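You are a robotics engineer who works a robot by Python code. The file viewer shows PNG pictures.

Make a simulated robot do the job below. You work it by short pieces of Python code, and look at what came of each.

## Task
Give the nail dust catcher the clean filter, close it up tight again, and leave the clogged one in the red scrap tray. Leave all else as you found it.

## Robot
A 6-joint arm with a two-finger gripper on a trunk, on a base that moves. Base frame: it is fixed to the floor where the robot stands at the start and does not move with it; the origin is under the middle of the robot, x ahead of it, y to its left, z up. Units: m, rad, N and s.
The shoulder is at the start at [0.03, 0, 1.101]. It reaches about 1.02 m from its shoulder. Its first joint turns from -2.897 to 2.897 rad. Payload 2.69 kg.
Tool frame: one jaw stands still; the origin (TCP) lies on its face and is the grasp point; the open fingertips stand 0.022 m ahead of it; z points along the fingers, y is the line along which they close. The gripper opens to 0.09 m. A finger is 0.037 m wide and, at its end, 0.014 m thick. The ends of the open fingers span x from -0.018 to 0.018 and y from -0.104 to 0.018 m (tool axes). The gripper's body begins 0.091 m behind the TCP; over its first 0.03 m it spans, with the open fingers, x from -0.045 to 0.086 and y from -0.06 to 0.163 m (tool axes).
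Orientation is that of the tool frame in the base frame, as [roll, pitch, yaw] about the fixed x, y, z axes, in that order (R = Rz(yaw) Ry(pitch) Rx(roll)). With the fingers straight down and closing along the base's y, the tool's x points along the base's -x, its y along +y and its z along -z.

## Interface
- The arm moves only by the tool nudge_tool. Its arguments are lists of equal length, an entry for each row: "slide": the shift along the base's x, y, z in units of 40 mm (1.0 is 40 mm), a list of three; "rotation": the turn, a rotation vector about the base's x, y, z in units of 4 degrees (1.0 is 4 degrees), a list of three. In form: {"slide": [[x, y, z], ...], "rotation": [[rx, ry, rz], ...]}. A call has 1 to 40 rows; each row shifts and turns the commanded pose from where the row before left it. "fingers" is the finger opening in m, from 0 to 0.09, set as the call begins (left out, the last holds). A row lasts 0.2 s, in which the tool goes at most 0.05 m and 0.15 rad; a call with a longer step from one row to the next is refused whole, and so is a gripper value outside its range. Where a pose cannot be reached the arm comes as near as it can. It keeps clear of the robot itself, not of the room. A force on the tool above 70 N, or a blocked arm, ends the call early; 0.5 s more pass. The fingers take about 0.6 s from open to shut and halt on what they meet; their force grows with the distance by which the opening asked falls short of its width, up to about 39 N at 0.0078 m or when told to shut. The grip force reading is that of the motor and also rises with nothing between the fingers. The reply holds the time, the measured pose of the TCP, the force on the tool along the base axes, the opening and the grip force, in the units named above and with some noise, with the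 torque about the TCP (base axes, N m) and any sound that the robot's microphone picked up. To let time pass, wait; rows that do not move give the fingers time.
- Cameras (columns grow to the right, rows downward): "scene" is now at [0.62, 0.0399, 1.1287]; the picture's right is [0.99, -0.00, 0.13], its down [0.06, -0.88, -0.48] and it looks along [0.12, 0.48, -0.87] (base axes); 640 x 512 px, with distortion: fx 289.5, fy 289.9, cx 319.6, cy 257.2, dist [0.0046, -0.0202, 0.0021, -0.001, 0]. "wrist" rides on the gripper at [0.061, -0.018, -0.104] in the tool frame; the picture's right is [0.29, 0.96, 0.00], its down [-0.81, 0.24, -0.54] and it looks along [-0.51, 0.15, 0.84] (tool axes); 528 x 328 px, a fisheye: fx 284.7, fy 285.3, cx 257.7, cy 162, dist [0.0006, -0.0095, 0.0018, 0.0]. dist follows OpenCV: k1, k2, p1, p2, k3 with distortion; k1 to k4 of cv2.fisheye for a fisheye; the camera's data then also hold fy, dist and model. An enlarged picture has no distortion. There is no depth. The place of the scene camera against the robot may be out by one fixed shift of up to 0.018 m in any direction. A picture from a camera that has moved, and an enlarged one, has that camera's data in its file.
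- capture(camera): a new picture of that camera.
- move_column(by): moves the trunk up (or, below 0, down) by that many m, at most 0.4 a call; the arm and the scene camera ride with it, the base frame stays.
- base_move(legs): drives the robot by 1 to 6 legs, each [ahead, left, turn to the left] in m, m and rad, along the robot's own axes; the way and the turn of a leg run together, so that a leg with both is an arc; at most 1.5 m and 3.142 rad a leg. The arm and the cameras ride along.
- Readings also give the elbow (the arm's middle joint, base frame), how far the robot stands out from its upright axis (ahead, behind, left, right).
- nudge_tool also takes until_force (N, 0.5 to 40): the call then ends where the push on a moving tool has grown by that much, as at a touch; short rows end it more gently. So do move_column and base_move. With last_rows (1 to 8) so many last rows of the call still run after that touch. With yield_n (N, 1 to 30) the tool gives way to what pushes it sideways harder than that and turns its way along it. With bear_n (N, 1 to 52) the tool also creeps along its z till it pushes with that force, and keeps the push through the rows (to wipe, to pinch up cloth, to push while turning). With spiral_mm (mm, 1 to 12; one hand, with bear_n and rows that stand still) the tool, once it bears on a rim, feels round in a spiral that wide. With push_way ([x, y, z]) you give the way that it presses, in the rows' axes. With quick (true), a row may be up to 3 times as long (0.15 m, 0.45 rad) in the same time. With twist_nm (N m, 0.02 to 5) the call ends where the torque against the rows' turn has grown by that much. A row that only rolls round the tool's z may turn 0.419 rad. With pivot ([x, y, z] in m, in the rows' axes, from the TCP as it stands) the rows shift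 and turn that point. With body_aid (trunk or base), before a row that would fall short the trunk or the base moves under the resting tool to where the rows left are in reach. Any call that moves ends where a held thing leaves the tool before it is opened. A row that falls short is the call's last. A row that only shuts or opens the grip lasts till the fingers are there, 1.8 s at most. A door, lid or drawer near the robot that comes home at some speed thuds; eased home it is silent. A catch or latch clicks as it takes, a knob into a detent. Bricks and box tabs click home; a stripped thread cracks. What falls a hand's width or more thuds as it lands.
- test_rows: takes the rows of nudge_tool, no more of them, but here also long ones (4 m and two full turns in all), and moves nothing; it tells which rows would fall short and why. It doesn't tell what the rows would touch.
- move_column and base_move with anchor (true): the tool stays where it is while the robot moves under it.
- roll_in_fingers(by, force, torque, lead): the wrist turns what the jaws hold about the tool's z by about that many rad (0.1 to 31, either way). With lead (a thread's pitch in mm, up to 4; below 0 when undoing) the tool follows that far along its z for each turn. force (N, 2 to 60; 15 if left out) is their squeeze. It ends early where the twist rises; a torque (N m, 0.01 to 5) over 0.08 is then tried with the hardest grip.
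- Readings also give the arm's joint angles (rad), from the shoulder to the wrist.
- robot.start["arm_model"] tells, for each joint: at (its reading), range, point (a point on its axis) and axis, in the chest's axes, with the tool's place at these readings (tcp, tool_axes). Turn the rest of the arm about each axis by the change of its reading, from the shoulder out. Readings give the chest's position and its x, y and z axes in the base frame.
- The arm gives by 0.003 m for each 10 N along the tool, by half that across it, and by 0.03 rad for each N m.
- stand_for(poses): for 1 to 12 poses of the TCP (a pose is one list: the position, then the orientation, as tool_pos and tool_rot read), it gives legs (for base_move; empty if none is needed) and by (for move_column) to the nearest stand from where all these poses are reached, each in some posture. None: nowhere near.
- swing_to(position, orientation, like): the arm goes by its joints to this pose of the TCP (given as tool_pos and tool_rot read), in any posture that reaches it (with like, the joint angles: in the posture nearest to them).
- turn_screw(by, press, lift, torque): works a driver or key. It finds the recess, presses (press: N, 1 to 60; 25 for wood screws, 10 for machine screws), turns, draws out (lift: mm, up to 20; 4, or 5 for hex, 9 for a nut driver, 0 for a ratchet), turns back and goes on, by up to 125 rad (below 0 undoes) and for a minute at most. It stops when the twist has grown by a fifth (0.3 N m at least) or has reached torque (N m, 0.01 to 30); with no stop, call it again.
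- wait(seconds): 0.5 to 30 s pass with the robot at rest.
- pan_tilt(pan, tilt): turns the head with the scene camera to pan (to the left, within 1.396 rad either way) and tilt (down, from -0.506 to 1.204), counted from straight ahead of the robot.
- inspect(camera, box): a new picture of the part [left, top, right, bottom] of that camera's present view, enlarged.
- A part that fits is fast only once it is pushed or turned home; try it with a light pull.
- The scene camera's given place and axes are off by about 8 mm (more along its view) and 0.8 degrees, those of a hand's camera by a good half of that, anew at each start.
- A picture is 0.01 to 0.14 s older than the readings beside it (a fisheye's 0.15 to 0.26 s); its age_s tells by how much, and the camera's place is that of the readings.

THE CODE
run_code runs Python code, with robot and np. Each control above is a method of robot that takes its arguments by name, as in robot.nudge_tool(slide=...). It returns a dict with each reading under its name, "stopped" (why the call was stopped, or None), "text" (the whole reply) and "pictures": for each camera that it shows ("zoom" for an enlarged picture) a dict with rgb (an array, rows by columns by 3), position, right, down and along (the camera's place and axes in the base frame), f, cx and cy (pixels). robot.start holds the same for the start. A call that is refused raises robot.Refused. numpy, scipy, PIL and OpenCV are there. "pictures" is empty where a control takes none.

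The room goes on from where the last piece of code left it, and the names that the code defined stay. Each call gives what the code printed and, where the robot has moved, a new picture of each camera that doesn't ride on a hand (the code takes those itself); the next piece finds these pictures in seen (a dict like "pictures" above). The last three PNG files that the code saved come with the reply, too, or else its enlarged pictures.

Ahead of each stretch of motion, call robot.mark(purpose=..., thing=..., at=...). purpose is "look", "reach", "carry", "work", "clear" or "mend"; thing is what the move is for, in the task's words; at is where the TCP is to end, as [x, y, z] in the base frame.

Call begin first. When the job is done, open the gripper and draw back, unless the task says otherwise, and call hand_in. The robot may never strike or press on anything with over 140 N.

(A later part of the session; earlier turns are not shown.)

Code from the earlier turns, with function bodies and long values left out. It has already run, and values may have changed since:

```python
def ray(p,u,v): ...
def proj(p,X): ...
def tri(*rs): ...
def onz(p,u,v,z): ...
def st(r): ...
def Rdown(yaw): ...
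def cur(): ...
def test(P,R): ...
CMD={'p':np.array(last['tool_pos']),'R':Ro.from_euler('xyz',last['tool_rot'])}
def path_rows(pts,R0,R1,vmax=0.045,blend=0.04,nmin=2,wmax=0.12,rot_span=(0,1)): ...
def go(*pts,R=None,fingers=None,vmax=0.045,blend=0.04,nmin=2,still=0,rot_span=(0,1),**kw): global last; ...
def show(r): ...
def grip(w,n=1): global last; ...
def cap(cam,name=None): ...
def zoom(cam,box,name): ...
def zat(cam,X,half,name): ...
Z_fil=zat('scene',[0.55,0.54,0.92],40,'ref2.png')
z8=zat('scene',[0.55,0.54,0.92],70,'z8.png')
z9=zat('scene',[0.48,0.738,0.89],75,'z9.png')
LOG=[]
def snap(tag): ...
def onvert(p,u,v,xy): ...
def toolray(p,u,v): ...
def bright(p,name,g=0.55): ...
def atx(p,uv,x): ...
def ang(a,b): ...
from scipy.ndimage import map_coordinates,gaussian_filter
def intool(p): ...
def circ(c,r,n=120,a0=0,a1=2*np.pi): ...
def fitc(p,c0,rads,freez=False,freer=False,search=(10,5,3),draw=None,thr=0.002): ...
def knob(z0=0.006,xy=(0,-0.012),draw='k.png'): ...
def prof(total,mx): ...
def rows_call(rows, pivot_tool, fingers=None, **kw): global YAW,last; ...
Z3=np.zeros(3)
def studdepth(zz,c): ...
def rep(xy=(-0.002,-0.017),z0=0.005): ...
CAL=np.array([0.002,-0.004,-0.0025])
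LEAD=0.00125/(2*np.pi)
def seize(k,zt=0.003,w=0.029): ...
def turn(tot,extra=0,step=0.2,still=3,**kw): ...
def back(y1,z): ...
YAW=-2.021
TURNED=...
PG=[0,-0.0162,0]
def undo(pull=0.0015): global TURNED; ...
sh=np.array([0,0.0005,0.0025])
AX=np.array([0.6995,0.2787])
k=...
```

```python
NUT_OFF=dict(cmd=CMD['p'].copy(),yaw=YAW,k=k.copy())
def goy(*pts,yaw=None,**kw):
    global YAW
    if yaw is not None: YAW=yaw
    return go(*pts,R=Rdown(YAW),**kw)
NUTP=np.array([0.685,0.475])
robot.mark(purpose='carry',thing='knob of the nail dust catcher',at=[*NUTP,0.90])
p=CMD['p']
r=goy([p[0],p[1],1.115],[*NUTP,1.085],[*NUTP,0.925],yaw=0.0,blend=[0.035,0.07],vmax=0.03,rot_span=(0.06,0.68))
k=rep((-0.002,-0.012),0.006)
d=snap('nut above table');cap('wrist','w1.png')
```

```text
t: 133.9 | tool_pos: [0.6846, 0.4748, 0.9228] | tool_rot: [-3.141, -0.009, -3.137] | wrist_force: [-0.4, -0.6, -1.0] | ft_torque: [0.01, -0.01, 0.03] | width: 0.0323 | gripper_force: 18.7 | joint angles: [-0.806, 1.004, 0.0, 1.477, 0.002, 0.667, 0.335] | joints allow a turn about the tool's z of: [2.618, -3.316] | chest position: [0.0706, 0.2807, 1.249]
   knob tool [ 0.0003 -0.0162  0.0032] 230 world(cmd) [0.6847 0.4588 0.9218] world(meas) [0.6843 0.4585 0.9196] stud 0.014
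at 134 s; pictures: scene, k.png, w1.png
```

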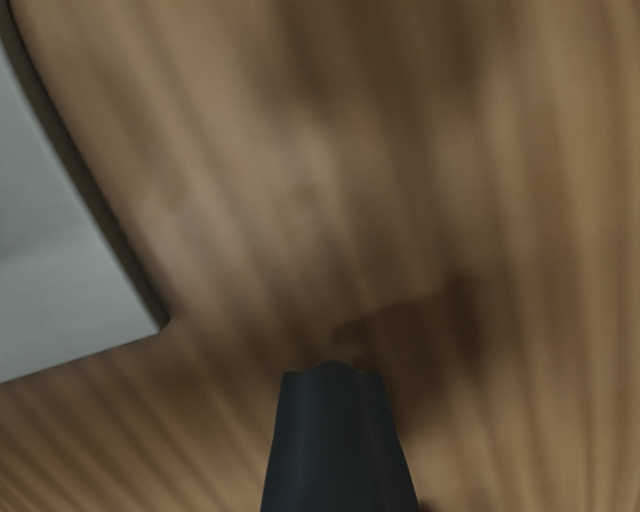

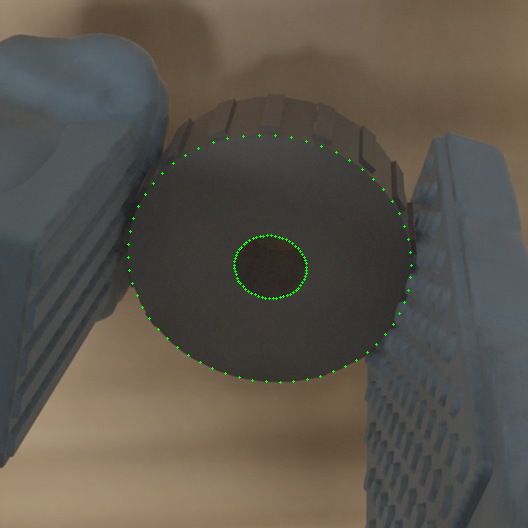

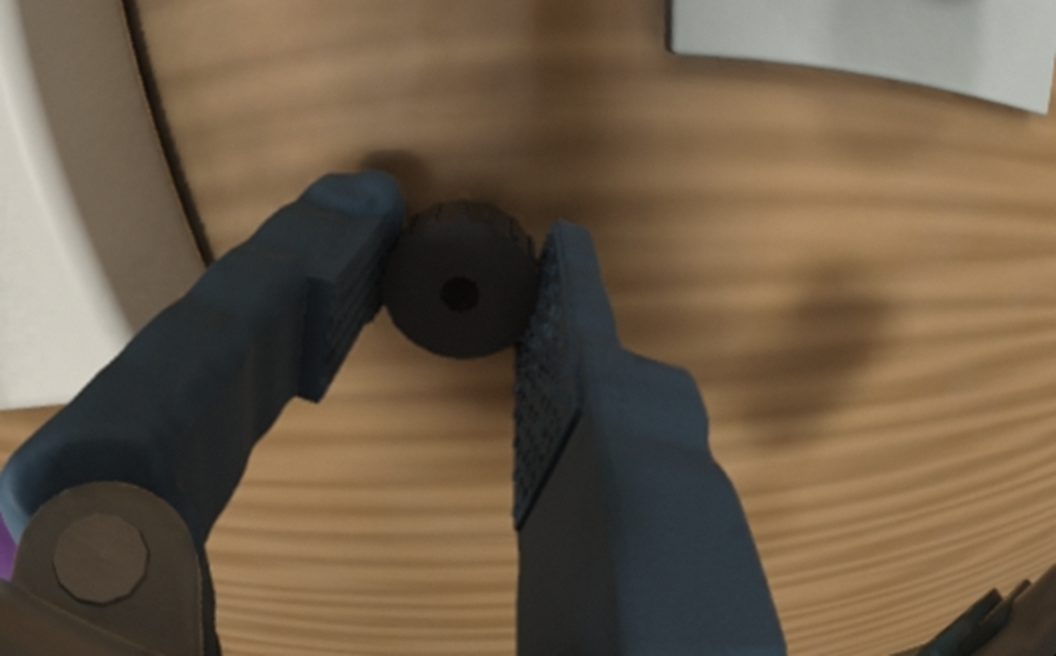

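```python
robot.mark(purpose='carry',thing='knob of the nail dust catcher',at=[*NUTP,0.90])
r=goy([*NUTP,0.892],vmax=0.003,until_force=2.5)
CMD['p'][:2]=NUTP
k=rep((-0.002,-0.012),0.006)
```

```text
t: 136.5 | tool_pos: [0.6837, 0.475, 0.9018] | tool_rot: [-3.141, -0.007, -3.137] | wrist_force: [0.2, 0.2, 0.0] | ft_torque: [0.0, -0.03, 0.03] | width: 0.0323 | gripper_force: 18.9 | joint angles: [-0.806, 1.042, 0.0, 1.464, 0.002, 0.641, 0.335] | joints allow a turn about the tool's z of: [2.618, -3.316] | chest position: [0.0706, 0.2806, 1.249] | stopped in row 10: the force on the tool changed by as much as was asked; the commanded pose now lies on the row's line, as far along as the tool got
   knob tool [ 0.0003 -0.0162  0.0032] 226 world(cmd) [0.6847 0.4588 0.8986] world(meas) [0.6834 0.4588 0.8986] stud 0.0141
at 136 s; pictures: scene, k.png
```

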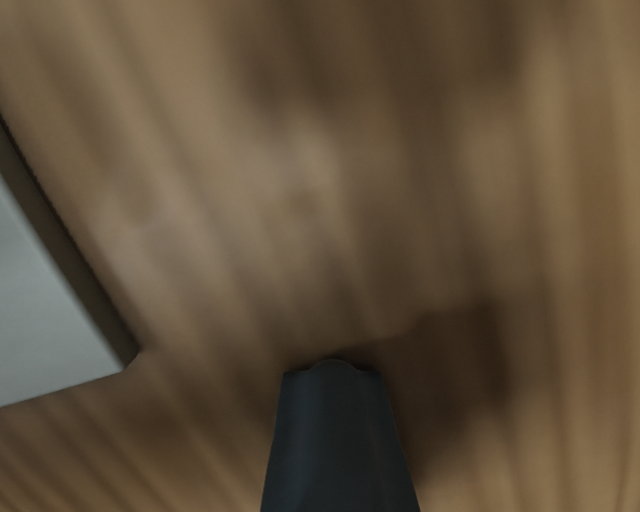

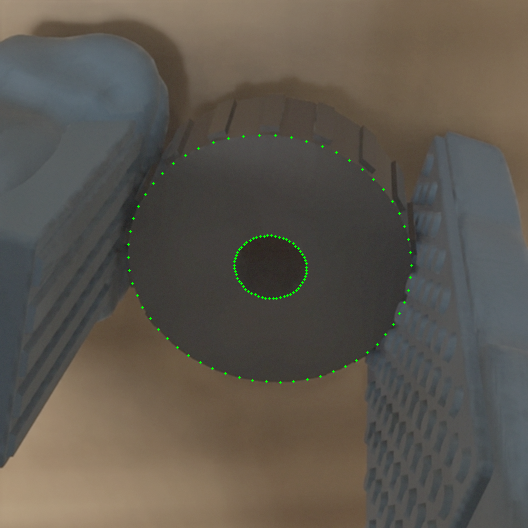

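```python
robot.mark(purpose='clear',thing='knob of the nail dust catcher',at=[0.685,0.479,0.905])
r=rows_call([(Z3,0),(Z3,0),(Z3,0),(np.array([0,0.002,0.001]),0),(np.array([0,0.002,0.002]),0)],PG,fingers=0.046)
k=rep((-0.002,-0.016),0.012);NUTW=CMD['p']+Rdown(YAW).apply(k)
robot.mark(purpose='reach',thing='cover of the nail dust catcher',at=[0.6995,0.301,1.07])
p=CMD['p']
r=goy([p[0],p[1],1.09],[0.6995,0.301,1.11],[0.6995,0.301,1.07],blend=[0.07,0.03],vmax=0.04)
d=snap('cover above');cap('wrist','w1.png')
zc=zat('wrist',[0.6995,0.283,1.02],85,'z11.png');bright(zc,'z11.png',0.8)
```

```text
t: 138.3 | tool_pos: [0.6857, 0.4782, 0.9057] | tool_rot: [-3.141, -0.009, -3.137] | wrist_force: [-0.1, -0.3, 0.4] | ft_torque: [-0.01, 0.0, 0.01] | width: 0.0463 | gripper_force: 0.1 | joint angles: [-0.812, 1.037, 0.0, 1.459, 0.002, 0.649, 0.342] | joints allow a turn about the tool's z of: [2.618, -3.316] | chest position: [0.0707, 0.2808, 1.249]
  cmd [0.685  0.479  0.9048] 0.0
   knob tool [-0.     -0.0212  0.011 ] 225 world(cmd) [0.685  0.4578 0.8938] world(meas) [0.6857 0.457  0.8947] stud 0.0151
t: 141.1 | tool_pos: [0.6987, 0.2998, 1.0694] | tool_rot: [-3.141, -0.009, -3.135] | wrist_force: [0.3, -1.2, 0.7] | ft_torque: [-0.02, -0.02, 0.03] | width: 0.0463 | gripper_force: 0.0 | joint angles: [-0.525, 0.719, 0.0, 1.574, -0.002, 0.855, 0.056] | joints allow a turn about the tool's z of: [2.967, -2.967] | chest position: [0.07, 0.2797, 1.2495]
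at 141 s; pictures: scene, k.png, w1.png, z11.png
```

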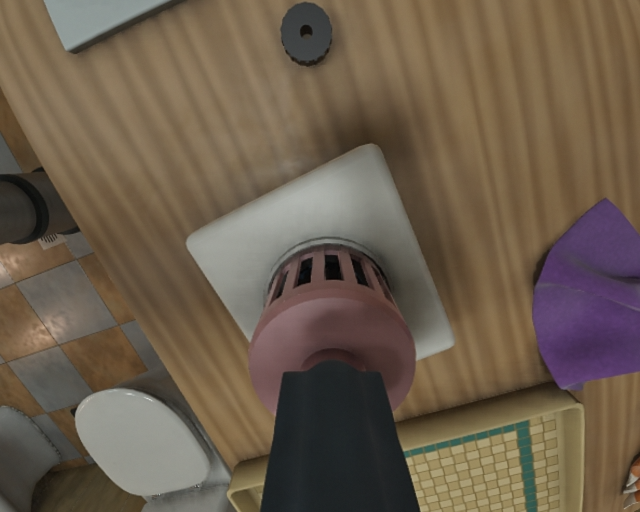

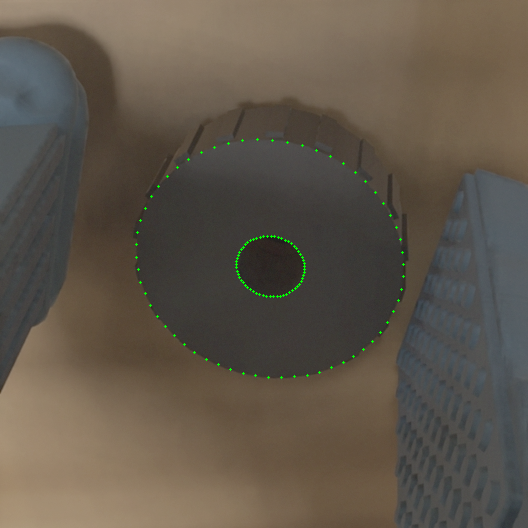

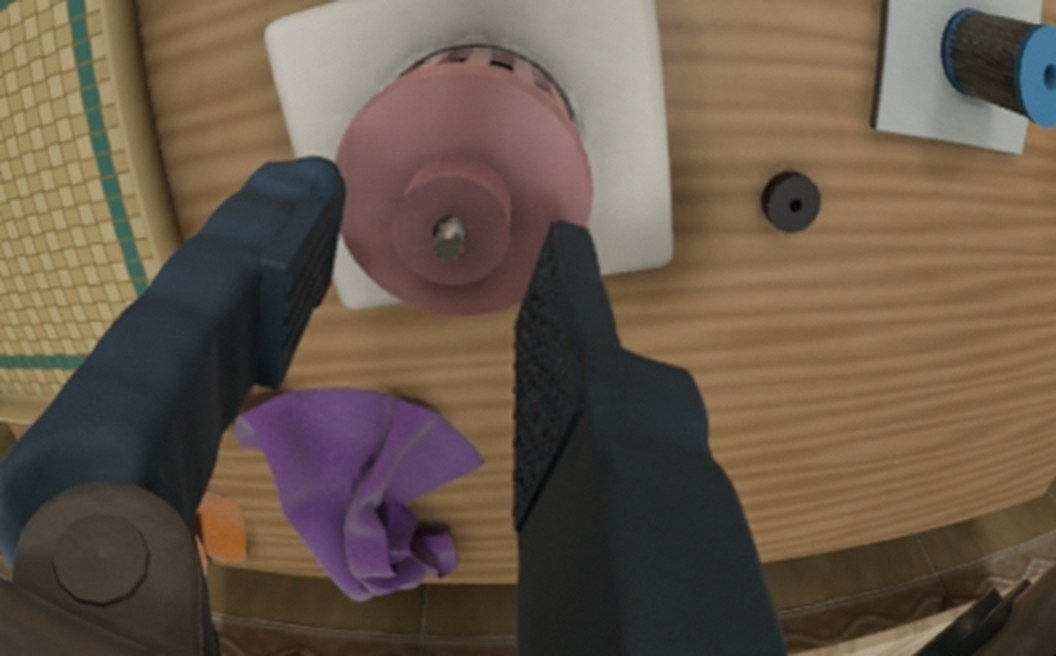

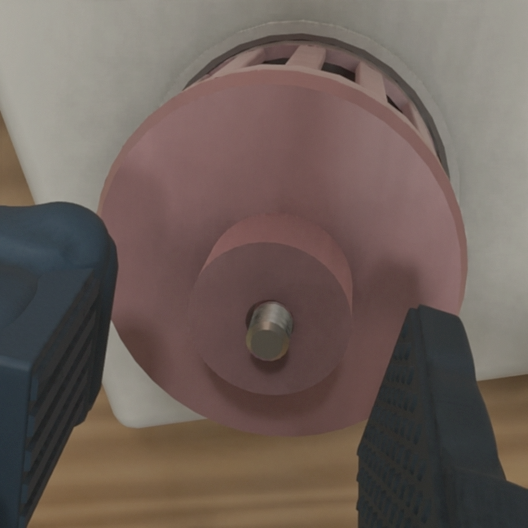

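```python
def tw(k): return (CMD['p']+Rdown(YAW).apply(k)).round(4)
q=intool(zc)
zn=1.0697-1.0328-CAL[2]
f=fitc(q,onz(q,270,317,zn),[0.0165],freer=True,search=(6,4,2),draw='a.png');print('neck',f,tw(f[0]+CAL));RN=f[1][0];cn=f[0]
print('hole',onz(q,245,318,zn),onz(q,294,322,zn))
for zt in (1.041,1.043,1.045,1.047):
    print('stud',tw(onz(q,267,343,1.0697-zt-CAL[2])+CAL))
for zt in (1.006,1.009,1.012):
    f=fitc(q,[cn[0],cn[1],1.0697-zt-CAL[2]],[0.039],freer=True,search=(6,4,2),draw='b.png');print('top',f,tw(f[0]+CAL))
    print('   neck base r',np.linalg.norm((onz(q,275,213,1.0697-zt-CAL[2])-cn)[:2]))
```

```text
neck (array([-0.00294, -0.01767,  0.0394 ]), array([0.01623]), 104) [0.7004 0.2793 1.0331]
hole [-0.0034 -0.0225  0.0394] [-0.0014 -0.013   0.0394]
stud [0.701  0.2798 1.0413]
stud [0.7    0.2798 1.0433]
stud [0.6991 0.2798 1.0453]
stud [0.6981 0.2798 1.0473]
top (array([-0.00219, -0.01805,  0.0662 ]), array([0.03909]), 47) [0.6997 0.2789 1.0063]
   neck base r 0.014088168795127348
top (array([-0.00339, -0.0175 ,  0.0632 ]), array([0.04066]), 94) [0.7009 0.2795 1.0093]
   neck base r 0.014913165324638494
top (array([-0.00223, -0.01754,  0.0602 ]), array([0.03993]), 89) [0.6997 0.2795 1.0123]
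   neck base r 0.01577480586251381
at 141 s; pictures: a.png, b.png
```

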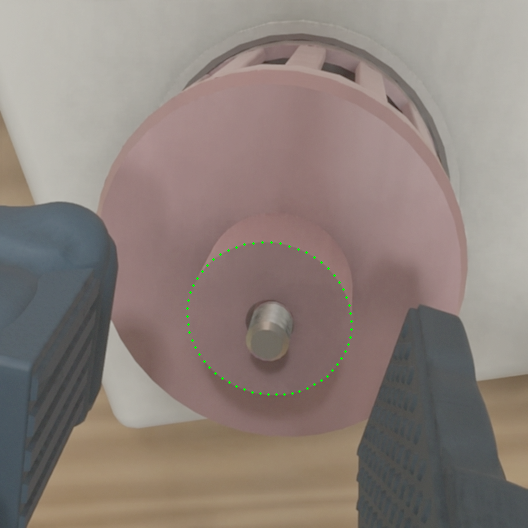

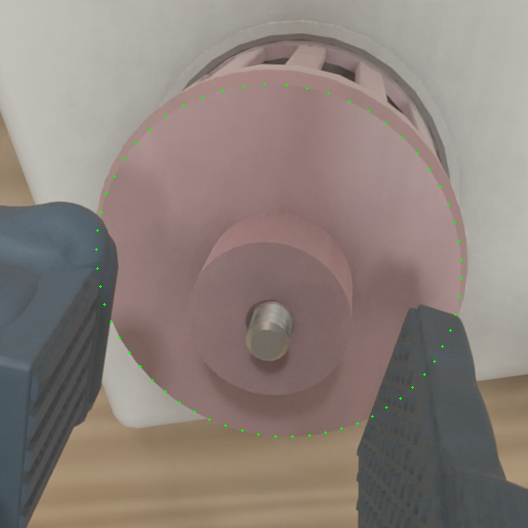

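```python
robot.mark(purpose='reach',thing='cover of the nail dust catcher',at=[0.700,0.2938,1.0405])
r=goy([0.700,0.300,1.0405],[0.700,0.294,1.0405],blend=0.012,vmax=0.015)
r=grip(0.0245,5)
def findc(r,z0,xy,draw='k.png',half=70,rng=0.005,freez=True):
    W=intool(cap('wrist'));u,v=proj(W,[*xy,z0])[0]
    zz=intool(zoom('wrist',[max(0,u-half),max(0,v-half),min(528,u+half),min(328,v+half)],draw))
    g=zz['rgb'].astype(float);best=None
    gm=np.sqrt(sum(np.hypot(*np.gradient(gaussian_filter(np.sqrt(g[...,c]),2)))**2 for c in range(3)))
    for dx in np.arange(-rng,rng+1e-4,0.0005):
        for dy in np.arange(-rng,rng+1e-4,0.0005):
            s=0
            for rr in r:
                a=proj(zz,circ([xy[0]+dx,xy[1]+dy,z0],rr,60));s+=np.sqrt(map_coordinates(gm,[a[:,1],a[:,0]],order=1)).sum()
            if best is None or s>best[0]:best=(s,[xy[0]+dx,xy[1]+dy,z0])
    f=fitc(zz,best[1],r,freez=freez,search=(6,4,3,2),draw=draw);k=f[0]+CAL
    print('   tool',k.round(4),f[2],'world(cmd)',tw(k),'world(meas)',(cur()[0]+cur()[1].apply(k)).round(4))
    return k,zz
kc,zz=findc([0.0162],0.010,(-0.002,-0.011),half=95)
d=snap('cover gripped')
```

```text
t: 142.3 | tool_pos: [0.6993, 0.2942, 1.0418] | tool_rot: [-3.141, -0.009, -3.137] | wrist_force: [0.0, 0.5, -0.9] | ft_torque: [0.01, 0.01, -0.01] | width: 0.0463 | gripper_force: 0.1 | joint angles: [-0.515, 0.764, 0.0, 1.581, -0.002, 0.803, 0.045] | joints allow a turn about the tool's z of: [2.967, -2.967] | chest position: [0.07, 0.2795, 1.2495]
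t: 143.9 | tool_pos: [0.6991, 0.2941, 1.0423] | tool_rot: [-3.141, -0.007, -3.135] | wrist_force: [-0.8, -0.7, 2.2] | mean force: [-0.18, -0.03, 0.78] | ft_torque: [-0.05, 0.16, 0.01] | width: 0.0297 | gripper_force: 23.3 | joint angles: [-0.515, 0.763, 0.0, 1.583, -0.002, 0.799, 0.045] | joints allow a turn about the tool's z of: [2.967, -2.967] | chest position: [0.0697, 0.2796, 1.2495]
   tool [-0.0003 -0.0151  0.0056] 107 world(cmd) [0.7003 0.2789 1.0349] world(meas) [0.6994 0.279  1.0367]
at 144 s; pictures: scene, k.png
```

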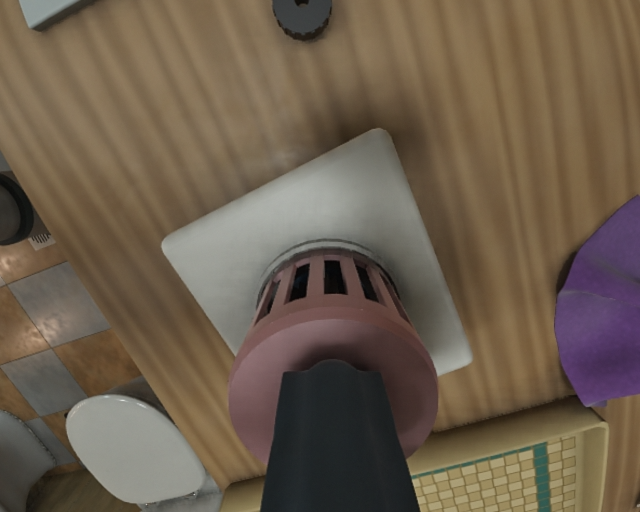

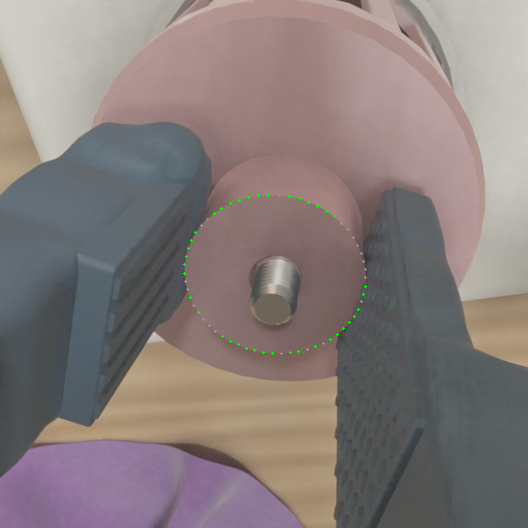

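```python
COV=dict(cmd=CMD['p'].copy(),k=kc.copy(),zz=zz)
COVP=np.array([0.565,0.405])
robot.mark(purpose='carry',thing='cover of the nail dust catcher',at=[*COVP,0.987])
r=goy([0.700,0.294,1.078],vmax=0.005,until_force=7)
d=snap('cover 1')
if not r['stopped']:
    r=goy([0.700,0.294,1.168],vmax=0.02)
    kc,zz=findc([0.0162],0.008,(-0.002,-0.011),half=95)
    d=snap('cover 2')
    z16=zoom('scene',[210,200,450,440],'b.png')
```

```text
t: 146.2 | tool_pos: [0.6997, 0.2932, 1.0793] | tool_rot: [-3.141, -0.001, -3.14] | wrist_force: [-1.5, 0.1, -0.3] | ft_torque: [0.03, 0.01, 0.0] | width: 0.0297 | gripper_force: 22.9 | joint angles: [-0.513, 0.703, 0.0, 1.576, -0.002, 0.86, 0.044] | joints allow a turn about the tool's z of: [2.967, -2.967] | chest position: [0.0699, 0.2796, 1.2495]
t: 148.0 | tool_pos: [0.6989, 0.2938, 1.1696] | tool_rot: [3.14, -0.003, -3.14] | wrist_force: [-0.1, -0.1, -1.0] | ft_torque: [0.02, -0.02, -0.01] | width: 0.0297 | gripper_force: 23.1 | joint angles: [-0.513, 0.593, 0.0, 1.504, -0.002, 1.044, 0.045] | joints allow a turn about the tool's z of: [2.967, -2.967] | chest position: [0.0698, 0.2796, 1.2495]
   tool [-0.0003 -0.0151  0.0056] 105 world(cmd) [0.7003 0.2789 1.1624] world(meas) [0.6992 0.2787 1.1639]
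at 148 s; pictures: scene, k.png, b.png
```

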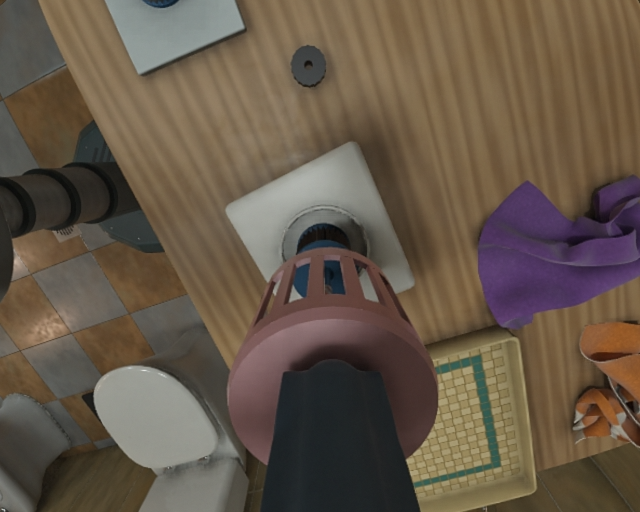

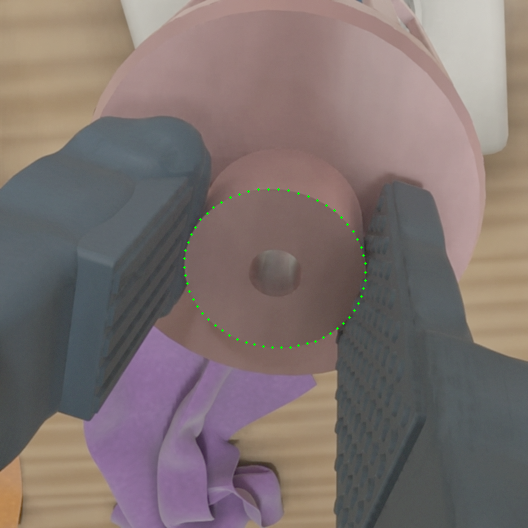

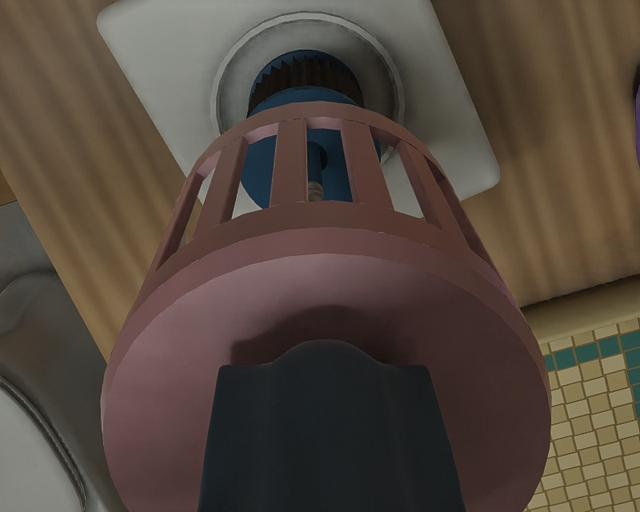

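```python
robot.mark(purpose='carry',thing='cover of the nail dust catcher',at=[*COVP,0.987])
r=goy([*COVP,1.168],[*COVP,1.003],blend=0.07,vmax=0.035)
r=goy([*COVP,0.975],vmax=0.003,until_force=3.5)
CMD['p'][:2]=COVP
kc,zz=findc([0.0162],0.008,(-0.002,-0.011),half=95)
```

```text
t: 151.0 | tool_pos: [0.5647, 0.4052, 1.0059] | tool_rot: [-3.14, -0.007, -3.14] | wrist_force: [-0.2, -0.4, -1.0] | ft_torque: [0.0, 0.01, -0.02] | width: 0.0297 | gripper_force: 23.1 | joint angles: [-0.754, 0.635, 0.0, 2.0, 0.0, 0.51, 0.284] | joints allow a turn about the tool's z of: [2.618, -3.316] | chest position: [0.0693, 0.2803, 1.2492]
t: 153.4 | tool_pos: [0.5643, 0.4046, 0.9855] | tool_rot: [-3.14, -0.005, -3.141] | wrist_force: [-1.0, 0.7, 0.2] | ft_torque: [0.15, 0.0, -0.02] | width: 0.0297 | gripper_force: 23.1 | joint angles: [-0.754, 0.675, 0.0, 1.997, 0.002, 0.473, 0.283] | joints allow a turn about the tool's z of: [2.618, -3.316] | chest position: [0.0694, 0.2804, 1.2492] | stopped in row 9: the force on the tool changed by as much as was asked; the commanded pose now lies on the row's line, as far along as the tool got
   tool [-0.0003 -0.0151  0.0057] 110 world(cmd) [0.5653 0.3899 0.9798] world(meas) [0.5646 0.3895 0.9798]
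at 153 s; pictures: scene, k.png
```

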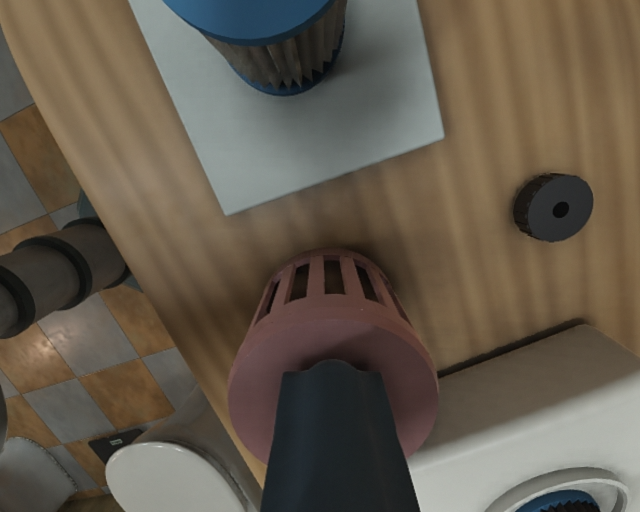

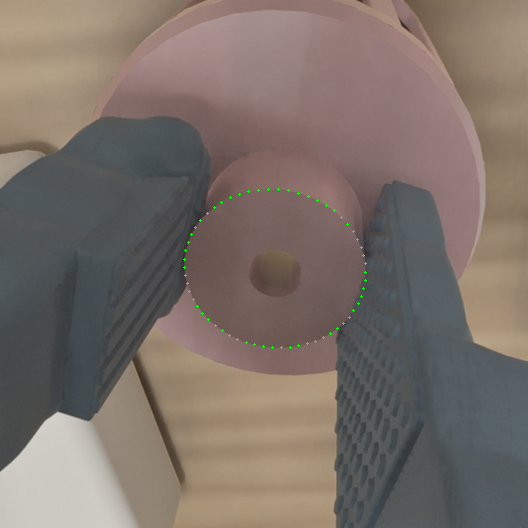

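```python
COVZ=CMD['p'][2]
robot.mark(purpose='clear',thing='cover of the nail dust catcher',at=[0.565,0.409,0.989])
r=rows_call([(Z3,0),(Z3,0),(Z3,0),(np.array([0,0.002,0.001]),0),(np.array([0,0.002,0.002]),0)],PG,fingers=0.072)
robot.mark(purpose='reach',thing='clogged filter',at=[0.700,0.3135,1.08])
p=CMD['p']
r=goy([p[0],p[1],1.10],[0.700,0.3135,1.105],[0.700,0.3135,1.075],blend=[0.05,0.025],vmax=0.04)
d=snap('old above');cap('wrist','w1.png')
zc=zat('wrist',[0.6995,0.283,1.0],65,'z11.png')
z17=zat('scene',[0.6995,0.283,0.96],60,'z12.png')
```

```text
t: 155.2 | tool_pos: [0.5641, 0.4087, 0.9897] | tool_rot: [-3.141, -0.009, -3.141] | wrist_force: [0.4, 0.1, -0.3] | ft_torque: [-0.02, 0.02, 0.02] | width: 0.0717 | gripper_force: 0.1 | joint angles: [-0.761, 0.67, 0.0, 1.991, 0.002, 0.487, 0.29] | joints allow a turn about the tool's z of: [2.618, -3.316] | chest position: [0.0693, 0.2804, 1.2492]
  cmd [0.565  0.409  0.9885] 0.0
t: 157.7 | tool_pos: [0.6994, 0.3143, 1.0753] | tool_rot: [-3.141, -0.011, -3.141] | wrist_force: [-0.2, 0.2, -0.1] | ft_torque: [-0.01, 0.02, 0.0] | width: 0.0717 | gripper_force: 0.0 | joint angles: [-0.545, 0.716, 0.0, 1.564, 0.0, 0.869, 0.077] | joints allow a turn about the tool's z of: [2.793, -2.967] | chest position: [0.0694, 0.2793, 1.2487]
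at 158 s; pictures: scene, w1.png, z11.png, z12.png
```

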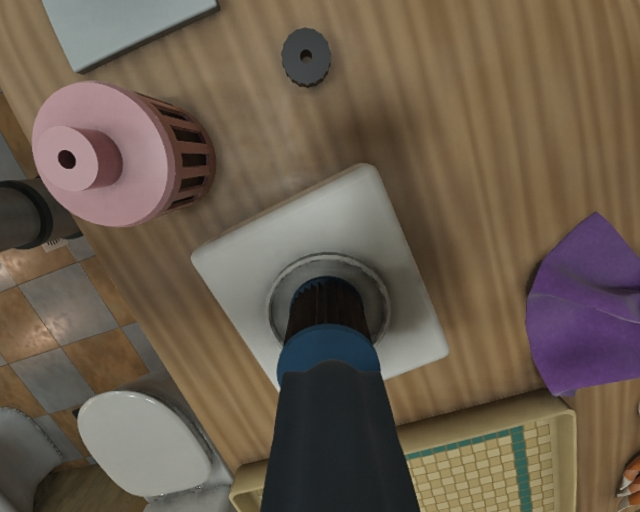

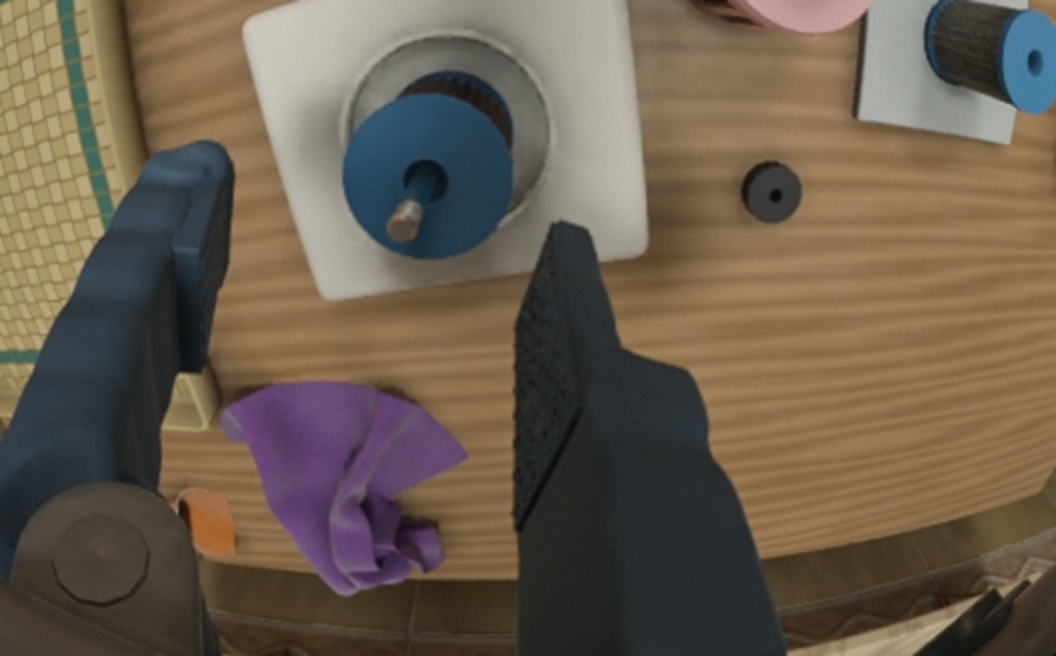

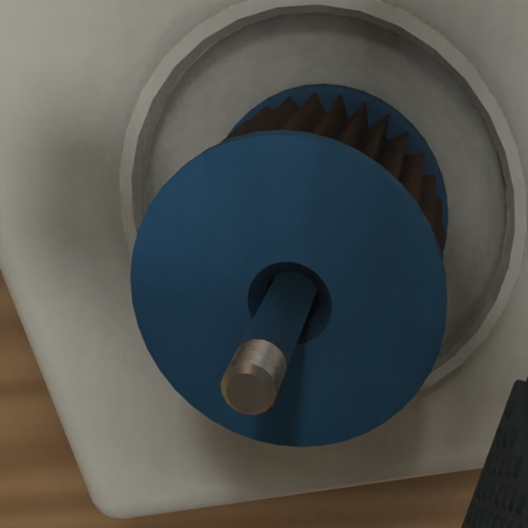

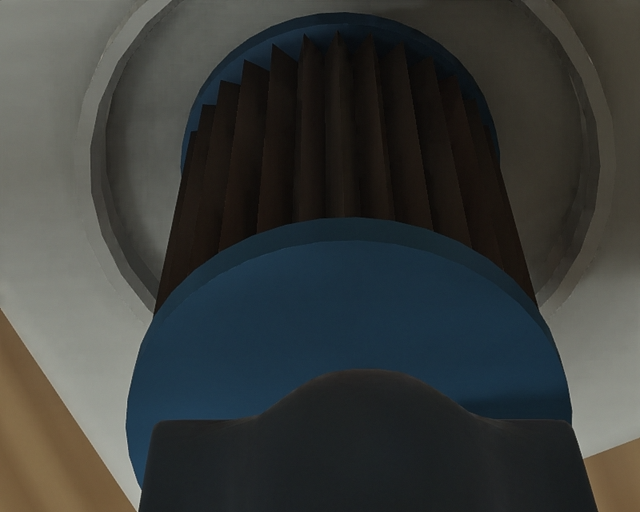

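```python
q=intool(zc)
for zt in (1.0,1.003,1.006,1.009):
    zn=1.075-zt-CAL[2]
    f=fitc(q,onz(q,290,301,zn),[0.0275,0.0072],freer=True,search=(8,4,2),draw='a.png');print('cap',f,tw(f[0]+CAL))
print('stud',tw(onz(q,250,393,1.075-1.043-CAL[2])+CAL))
for zt in (0.932,0.936):
    zn=1.075-zt-CAL[2]
    print([tw(onz(q,*uv,zn)+CAL) for uv in [(325,84),(447,210),(240,120)]])
f=fitc(q,[-0.002,-0.031,1.075-0.938-CAL[2]],[0.0435],freer=True,search=(12,6,3),draw='b.png');print('ring',f,tw(f[0]+CAL))
```

```text
cap (array([-0.00402, -0.02994,  0.0775 ]), array([0.02913, 0.00775]), 200) [0.702  0.2796 1.    ]
cap (array([-0.00294, -0.02975,  0.0745 ]), array([0.02865, 0.00762]), 201) [0.7009 0.2798 1.003 ]
cap (array([-0.00186, -0.02956,  0.0715 ]), array([0.02817, 0.00749]), 200) [0.6999 0.2799 1.006 ]
cap (array([-0.00078, -0.02937,  0.0685 ]), array([0.02769, 0.00736]), 200) [0.6988 0.2801 1.009 ]
stud [0.7015 0.2795 1.043 ]
[array([0.6742, 0.2726, 0.932 ]), array([0.6927, 0.3071, 0.932 ]), array([0.6872, 0.2554, 0.932 ])]
[array([0.6736, 0.2729, 0.936 ]), array([0.6919, 0.3068, 0.936 ]), array([0.6864, 0.256 , 0.936 ])]
ring (array([-0.00448, -0.02998,  0.1395 ]), array([0.04525]), 79) [0.7025 0.2795 0.938 ]
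at 158 s; pictures: a.png, b.png
```

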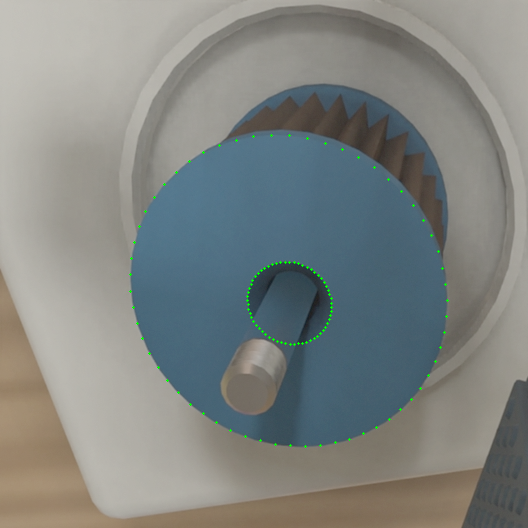

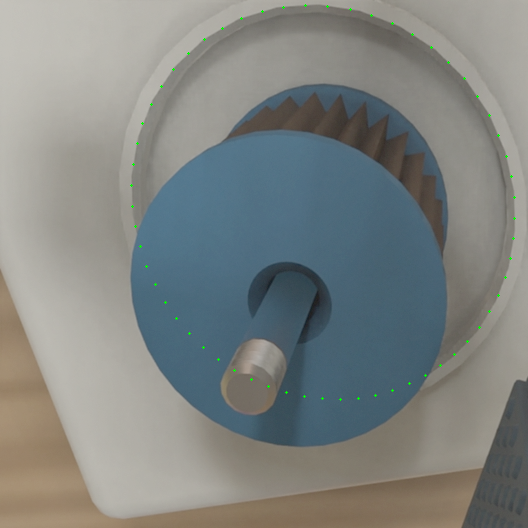

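```python
robot.mark(purpose='reach',thing='clogged filter',at=[0.700,0.307,1.003])
r=goy([0.700,0.3135,1.003],[0.700,0.3075,1.003],blend=0.012,vmax=0.022)
r=grip(0.049,5)
kf,zz=findc([0.028,0.00745],0.001,(-0.002,-0.023),half=100)
d=snap('old gripped')
```

```text
t: 159.3 | tool_pos: [0.6988, 0.3068, 1.0029] | tool_rot: [3.14, -0.011, -3.141] | wrist_force: [-0.1, -0.4, 1.3] | ft_torque: [-0.03, 0.03, -0.01] | width: 0.0717 | gripper_force: 0.0 | joint angles: [-0.534, 0.826, 0.0, 1.581, 0.0, 0.74, 0.066] | joints allow a turn about the tool's z of: [2.793, -2.967] | chest position: [0.0696, 0.2793, 1.2487]
t: 160.9 | tool_pos: [0.6985, 0.3067, 1.0024] | tool_rot: [-3.141, -0.003, -3.14] | wrist_force: [-0.3, -0.5, 0.5] | mean force: [0.02, -0.34, -0.04] | ft_torque: [-0.01, 0.03, 0.02] | width: 0.055 | gripper_force: 30.4 | joint angles: [-0.534, 0.824, 0.0, 1.59, -0.002, 0.73, 0.066] | joints allow a turn about the tool's z of: [2.793, -2.967] | chest position: [0.0697, 0.2793, 1.2487]
   tool [-0.0005 -0.0276 -0.0046] 196 world(cmd) [0.7005 0.2799 1.0076] world(meas) [0.699  0.2791 1.007 ]
at 161 s; pictures: scene, k.png
```

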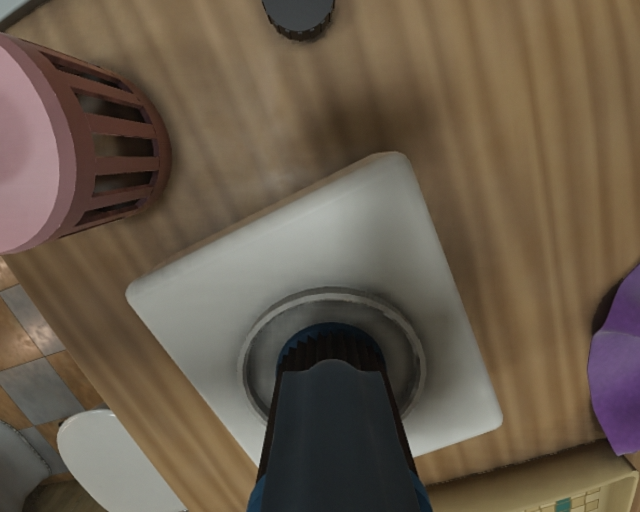

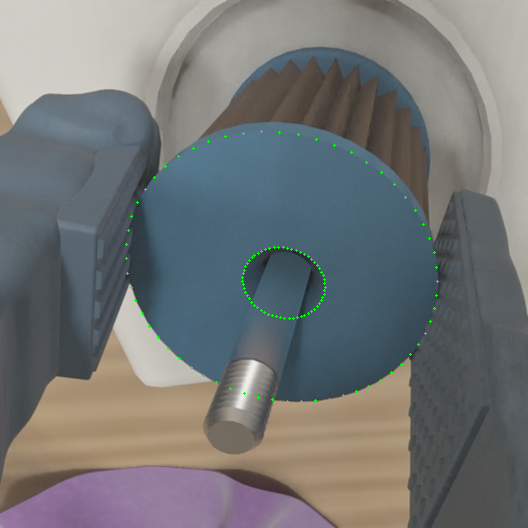

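```python
OLD=dict(cmd=CMD['p'].copy(),k=kf.copy(),zz=zz,sz=zoom('scene',[230,270,430,470],'b.png'))
robot.mark(purpose='carry',thing='clogged filter',at=[0.485,0.76,0.955])
r=goy([0.700,0.3075,1.023],vmax=0.005,until_force=7)
if not r['stopped']:
    r=goy([0.700,0.3075,1.128],vmax=0.025)
    kf,zz=findc([0.028,0.00745],-0.002,(-0.002,-0.023),half=100)
    d=snap('old up');OLD['zup']=zz;OLD['sup']=zoom('scene',[230,210,430,410],'b.png')
print('filter top',tri(ray(Z_fil,261,141),ray(z8,246,209)))
print('tray rim',[onz(z9,*uv,0.905) for uv in [(140,98),(476,60),(520,335),(122,402)]])
print('tray bottom',[onz(z9,*uv,0.876) for uv in [(190,441),(532,375)]])
So=[d for d in LOG if d['tag']=='old above'][0]['S'];Sc=[d for d in LOG if d['tag']=='cover 2'][0]['S']
print('nut by scene',onz(So,306,54.5,0.894),onz(Sc,308.5,64,0.894),onz(So,306,54.5,0.89),NUTW)
print('cover by scene',onz(So,67,159,0.98),onz(So,67,159,0.976))
Wo=[d for d in LOG if d['tag']=='old above'][0]['W']
print('spare by wrist',onz(Wo,1036/2,62/2,0.96),onz(LOG[0]['W'],958/2,36/2,0.96))
```

```text
t: 162.6 | tool_pos: [0.6983, 0.3069, 1.0237] | tool_rot: [-3.141, -0.003, -3.14] | wrist_force: [-0.2, -0.1, -0.3] | ft_torque: [0.04, 0.0, 0.0] | width: 0.055 | gripper_force: 30.4 | joint angles: [-0.536, 0.791, 0.0, 1.585, -0.002, 0.766, 0.066] | joints allow a turn about the tool's z of: [2.793, -2.967] | chest position: [0.0696, 0.2793, 1.2487]
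t: 164.6 | tool_pos: [0.6984, 0.3082, 1.1292] | tool_rot: [-3.141, -0.003, -3.14] | wrist_force: [0.3, 0.9, -0.4] | ft_torque: [0.01, 0.01, 0.04] | width: 0.055 | gripper_force: 30.5 | joint angles: [-0.536, 0.642, 0.0, 1.538, -0.002, 0.962, 0.068] | joints allow a turn about the tool's z of: [2.793, -2.967] | chest position: [0.0695, 0.2793, 1.2487]
   tool [-0.0004 -0.0276 -0.0046] 208 world(cmd) [0.7004 0.2799 1.1326] world(meas) [0.6989 0.2806 1.1338]
filter top (array([0.5501, 0.5411, 0.9559]), [0.0019, 0.0019])
tray rim [array([0.394 , 0.8016, 0.905 ]), array([0.5134, 0.8447, 0.905 ]), array([0.5662, 0.6986, 0.905 ]), array([0.4452, 0.6583, 0.905 ])]
tray bottom [array([0.4498, 0.66  , 0.876 ]), array([0.562 , 0.6996, 0.876 ])]
nut by scene [0.6877 0.4535 0.894 ] [0.6872 0.4538 0.894 ] [0.6875 0.4547 0.89  ] [0.68502 0.45785 0.89381]
cover by scene [0.5814 0.3883 0.98  ] [0.5779 0.3883 0.976 ]
spare by wrist [0.5438 0.5423 0.96  ] [0.5433 0.5441 0.96  ]
at 165 s; pictures: scene, k.png, b.png
```

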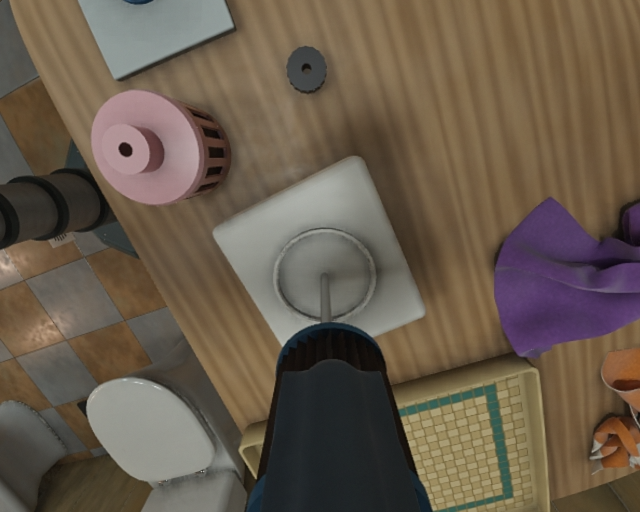

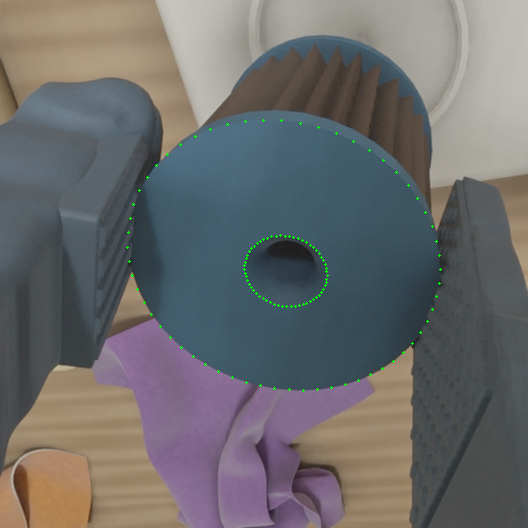

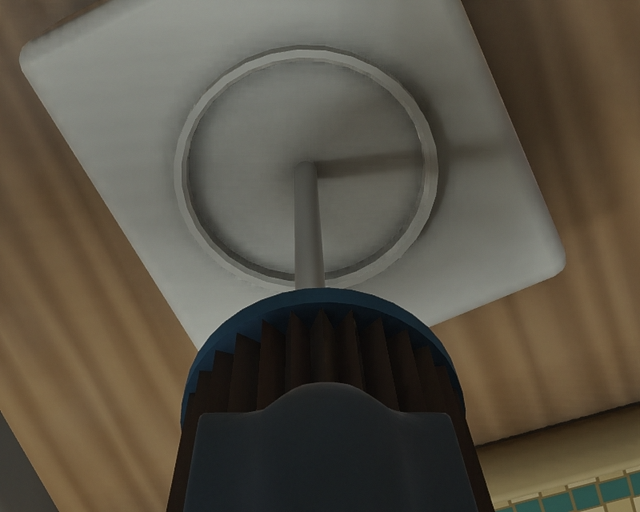

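```python
TRP=np.array([0.477,0.7756])
robot.mark(purpose='carry',thing='clogged filter',at=[*TRP,0.951])
r=goy([*TRP,1.10],[*TRP,0.972],blend=0.09,vmax=0.045)
d=snap('tray');cap('wrist','w1.png')
```

```text
t: 168.3 | tool_pos: [0.4755, 0.7748, 0.9731] | tool_rot: [3.141, -0.003, -3.14] | wrist_force: [-0.3, 0.2, -0.1] | ft_torque: [-0.01, -0.01, -0.02] | width: 0.055 | gripper_force: 30.6 | joint angles: [-1.391, 0.93, 0.0, 1.461, 0.003, 0.749, 0.92] | joints allow a turn about the tool's z of: [2.094, -3.84] | chest position: [0.0685, 0.2826, 1.2492]
at 168 s; pictures: scene, w1.png
```

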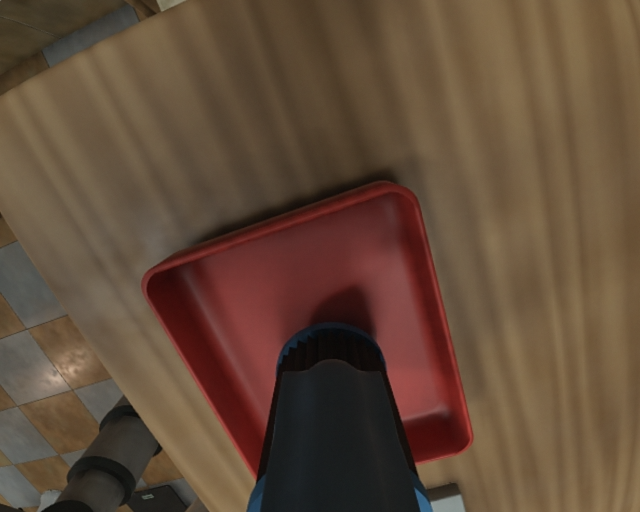

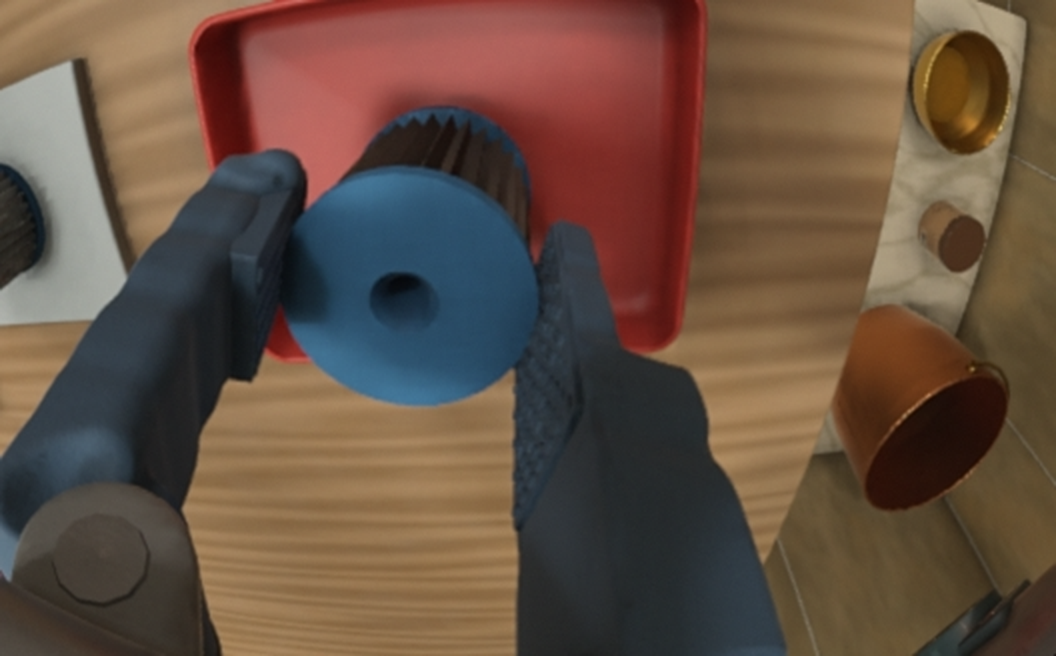

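```python
robot.mark(purpose='carry',thing='clogged filter',at=[*TRP,0.951])
r=goy([*TRP,0.94],vmax=0.003,until_force=3.0)
CMD['p'][:2]=TRP
if r['stopped']:
    robot.mark(purpose='clear',thing='clogged filter',at=list(CMD['p']+[0,0.005,0.003]))
    r=rows_call([(Z3,0),(Z3,0),(Z3,0),(np.array([0,0.0025,0.001]),0),(np.array([0,0.0025,0.002]),0)],PG,fingers=0.072)
    robot.mark(purpose='reach',thing='clean filter',at=[0.543,0.574,1.002])
    p=CMD['p']
    r=goy([p[0],p[1],1.03],[0.543,0.574,1.03],[0.543,0.574,1.002],blend=[0.035,0.025],vmax=0.04)
    d=snap('new above');cap('wrist','w1.png')
    kf,zz=findc([0.028,0.00745],0.0425,(-0.002,-0.031),half=85,rng=0.008)
```

```text
t: 170.9 | tool_pos: [0.4767, 0.7755, 0.9504] | tool_rot: [-3.141, -0.003, -3.14] | wrist_force: [-0.5, 0.5, 0.6] | ft_torque: [0.02, -0.02, 0.0] | width: 0.055 | gripper_force: 30.6 | joint angles: [-1.393, 0.97, 0.0, 1.449, 0.002, 0.721, 0.923] | joints allow a turn about the tool's z of: [2.094, -3.84] | chest position: [0.0685, 0.2825, 1.2492] | stopped in row 11: the force on the tool changed by as much as was asked; the commanded pose now lies on the row's line, as far along as the tool got
t: 172.4 | tool_pos: [0.477, 0.7796, 0.9528] | tool_rot: [-3.139, -0.004, -3.14] | wrist_force: [0.0, 0.9, -0.5] | ft_torque: [0.0, -0.02, 0.02] | width: 0.072 | gripper_force: 0.1 | joint angles: [-1.396, 0.976, 0.0, 1.429, 0.002, 0.737, 0.927] | joints allow a turn about the tool's z of: [2.094, -3.84] | chest position: [0.0685, 0.2827, 1.2492]
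  cmd [0.477  0.7806 0.9534] 0.0
t: 174.9 | tool_pos: [0.5417, 0.5731, 1.0029] | tool_rot: [-3.141, -0.004, -3.14] | wrist_force: [0.1, -0.5, 0.0] | ft_torque: [0.01, 0.0, 0.01] | width: 0.072 | gripper_force: 0.0 | joint angles: [-1.066, 0.719, 0.0, 1.82, 0.002, 0.604, 0.597] | joints allow a turn about the tool's z of: [2.269, -3.491] | chest position: [0.0699, 0.2835, 1.2497]
   tool [ 0.0086 -0.031   0.0409] 84 world(cmd) [0.5344 0.5429 0.9611] world(meas) [0.533  0.542  0.9621]
at 175 s; pictures: scene, w1.png, k.png
```

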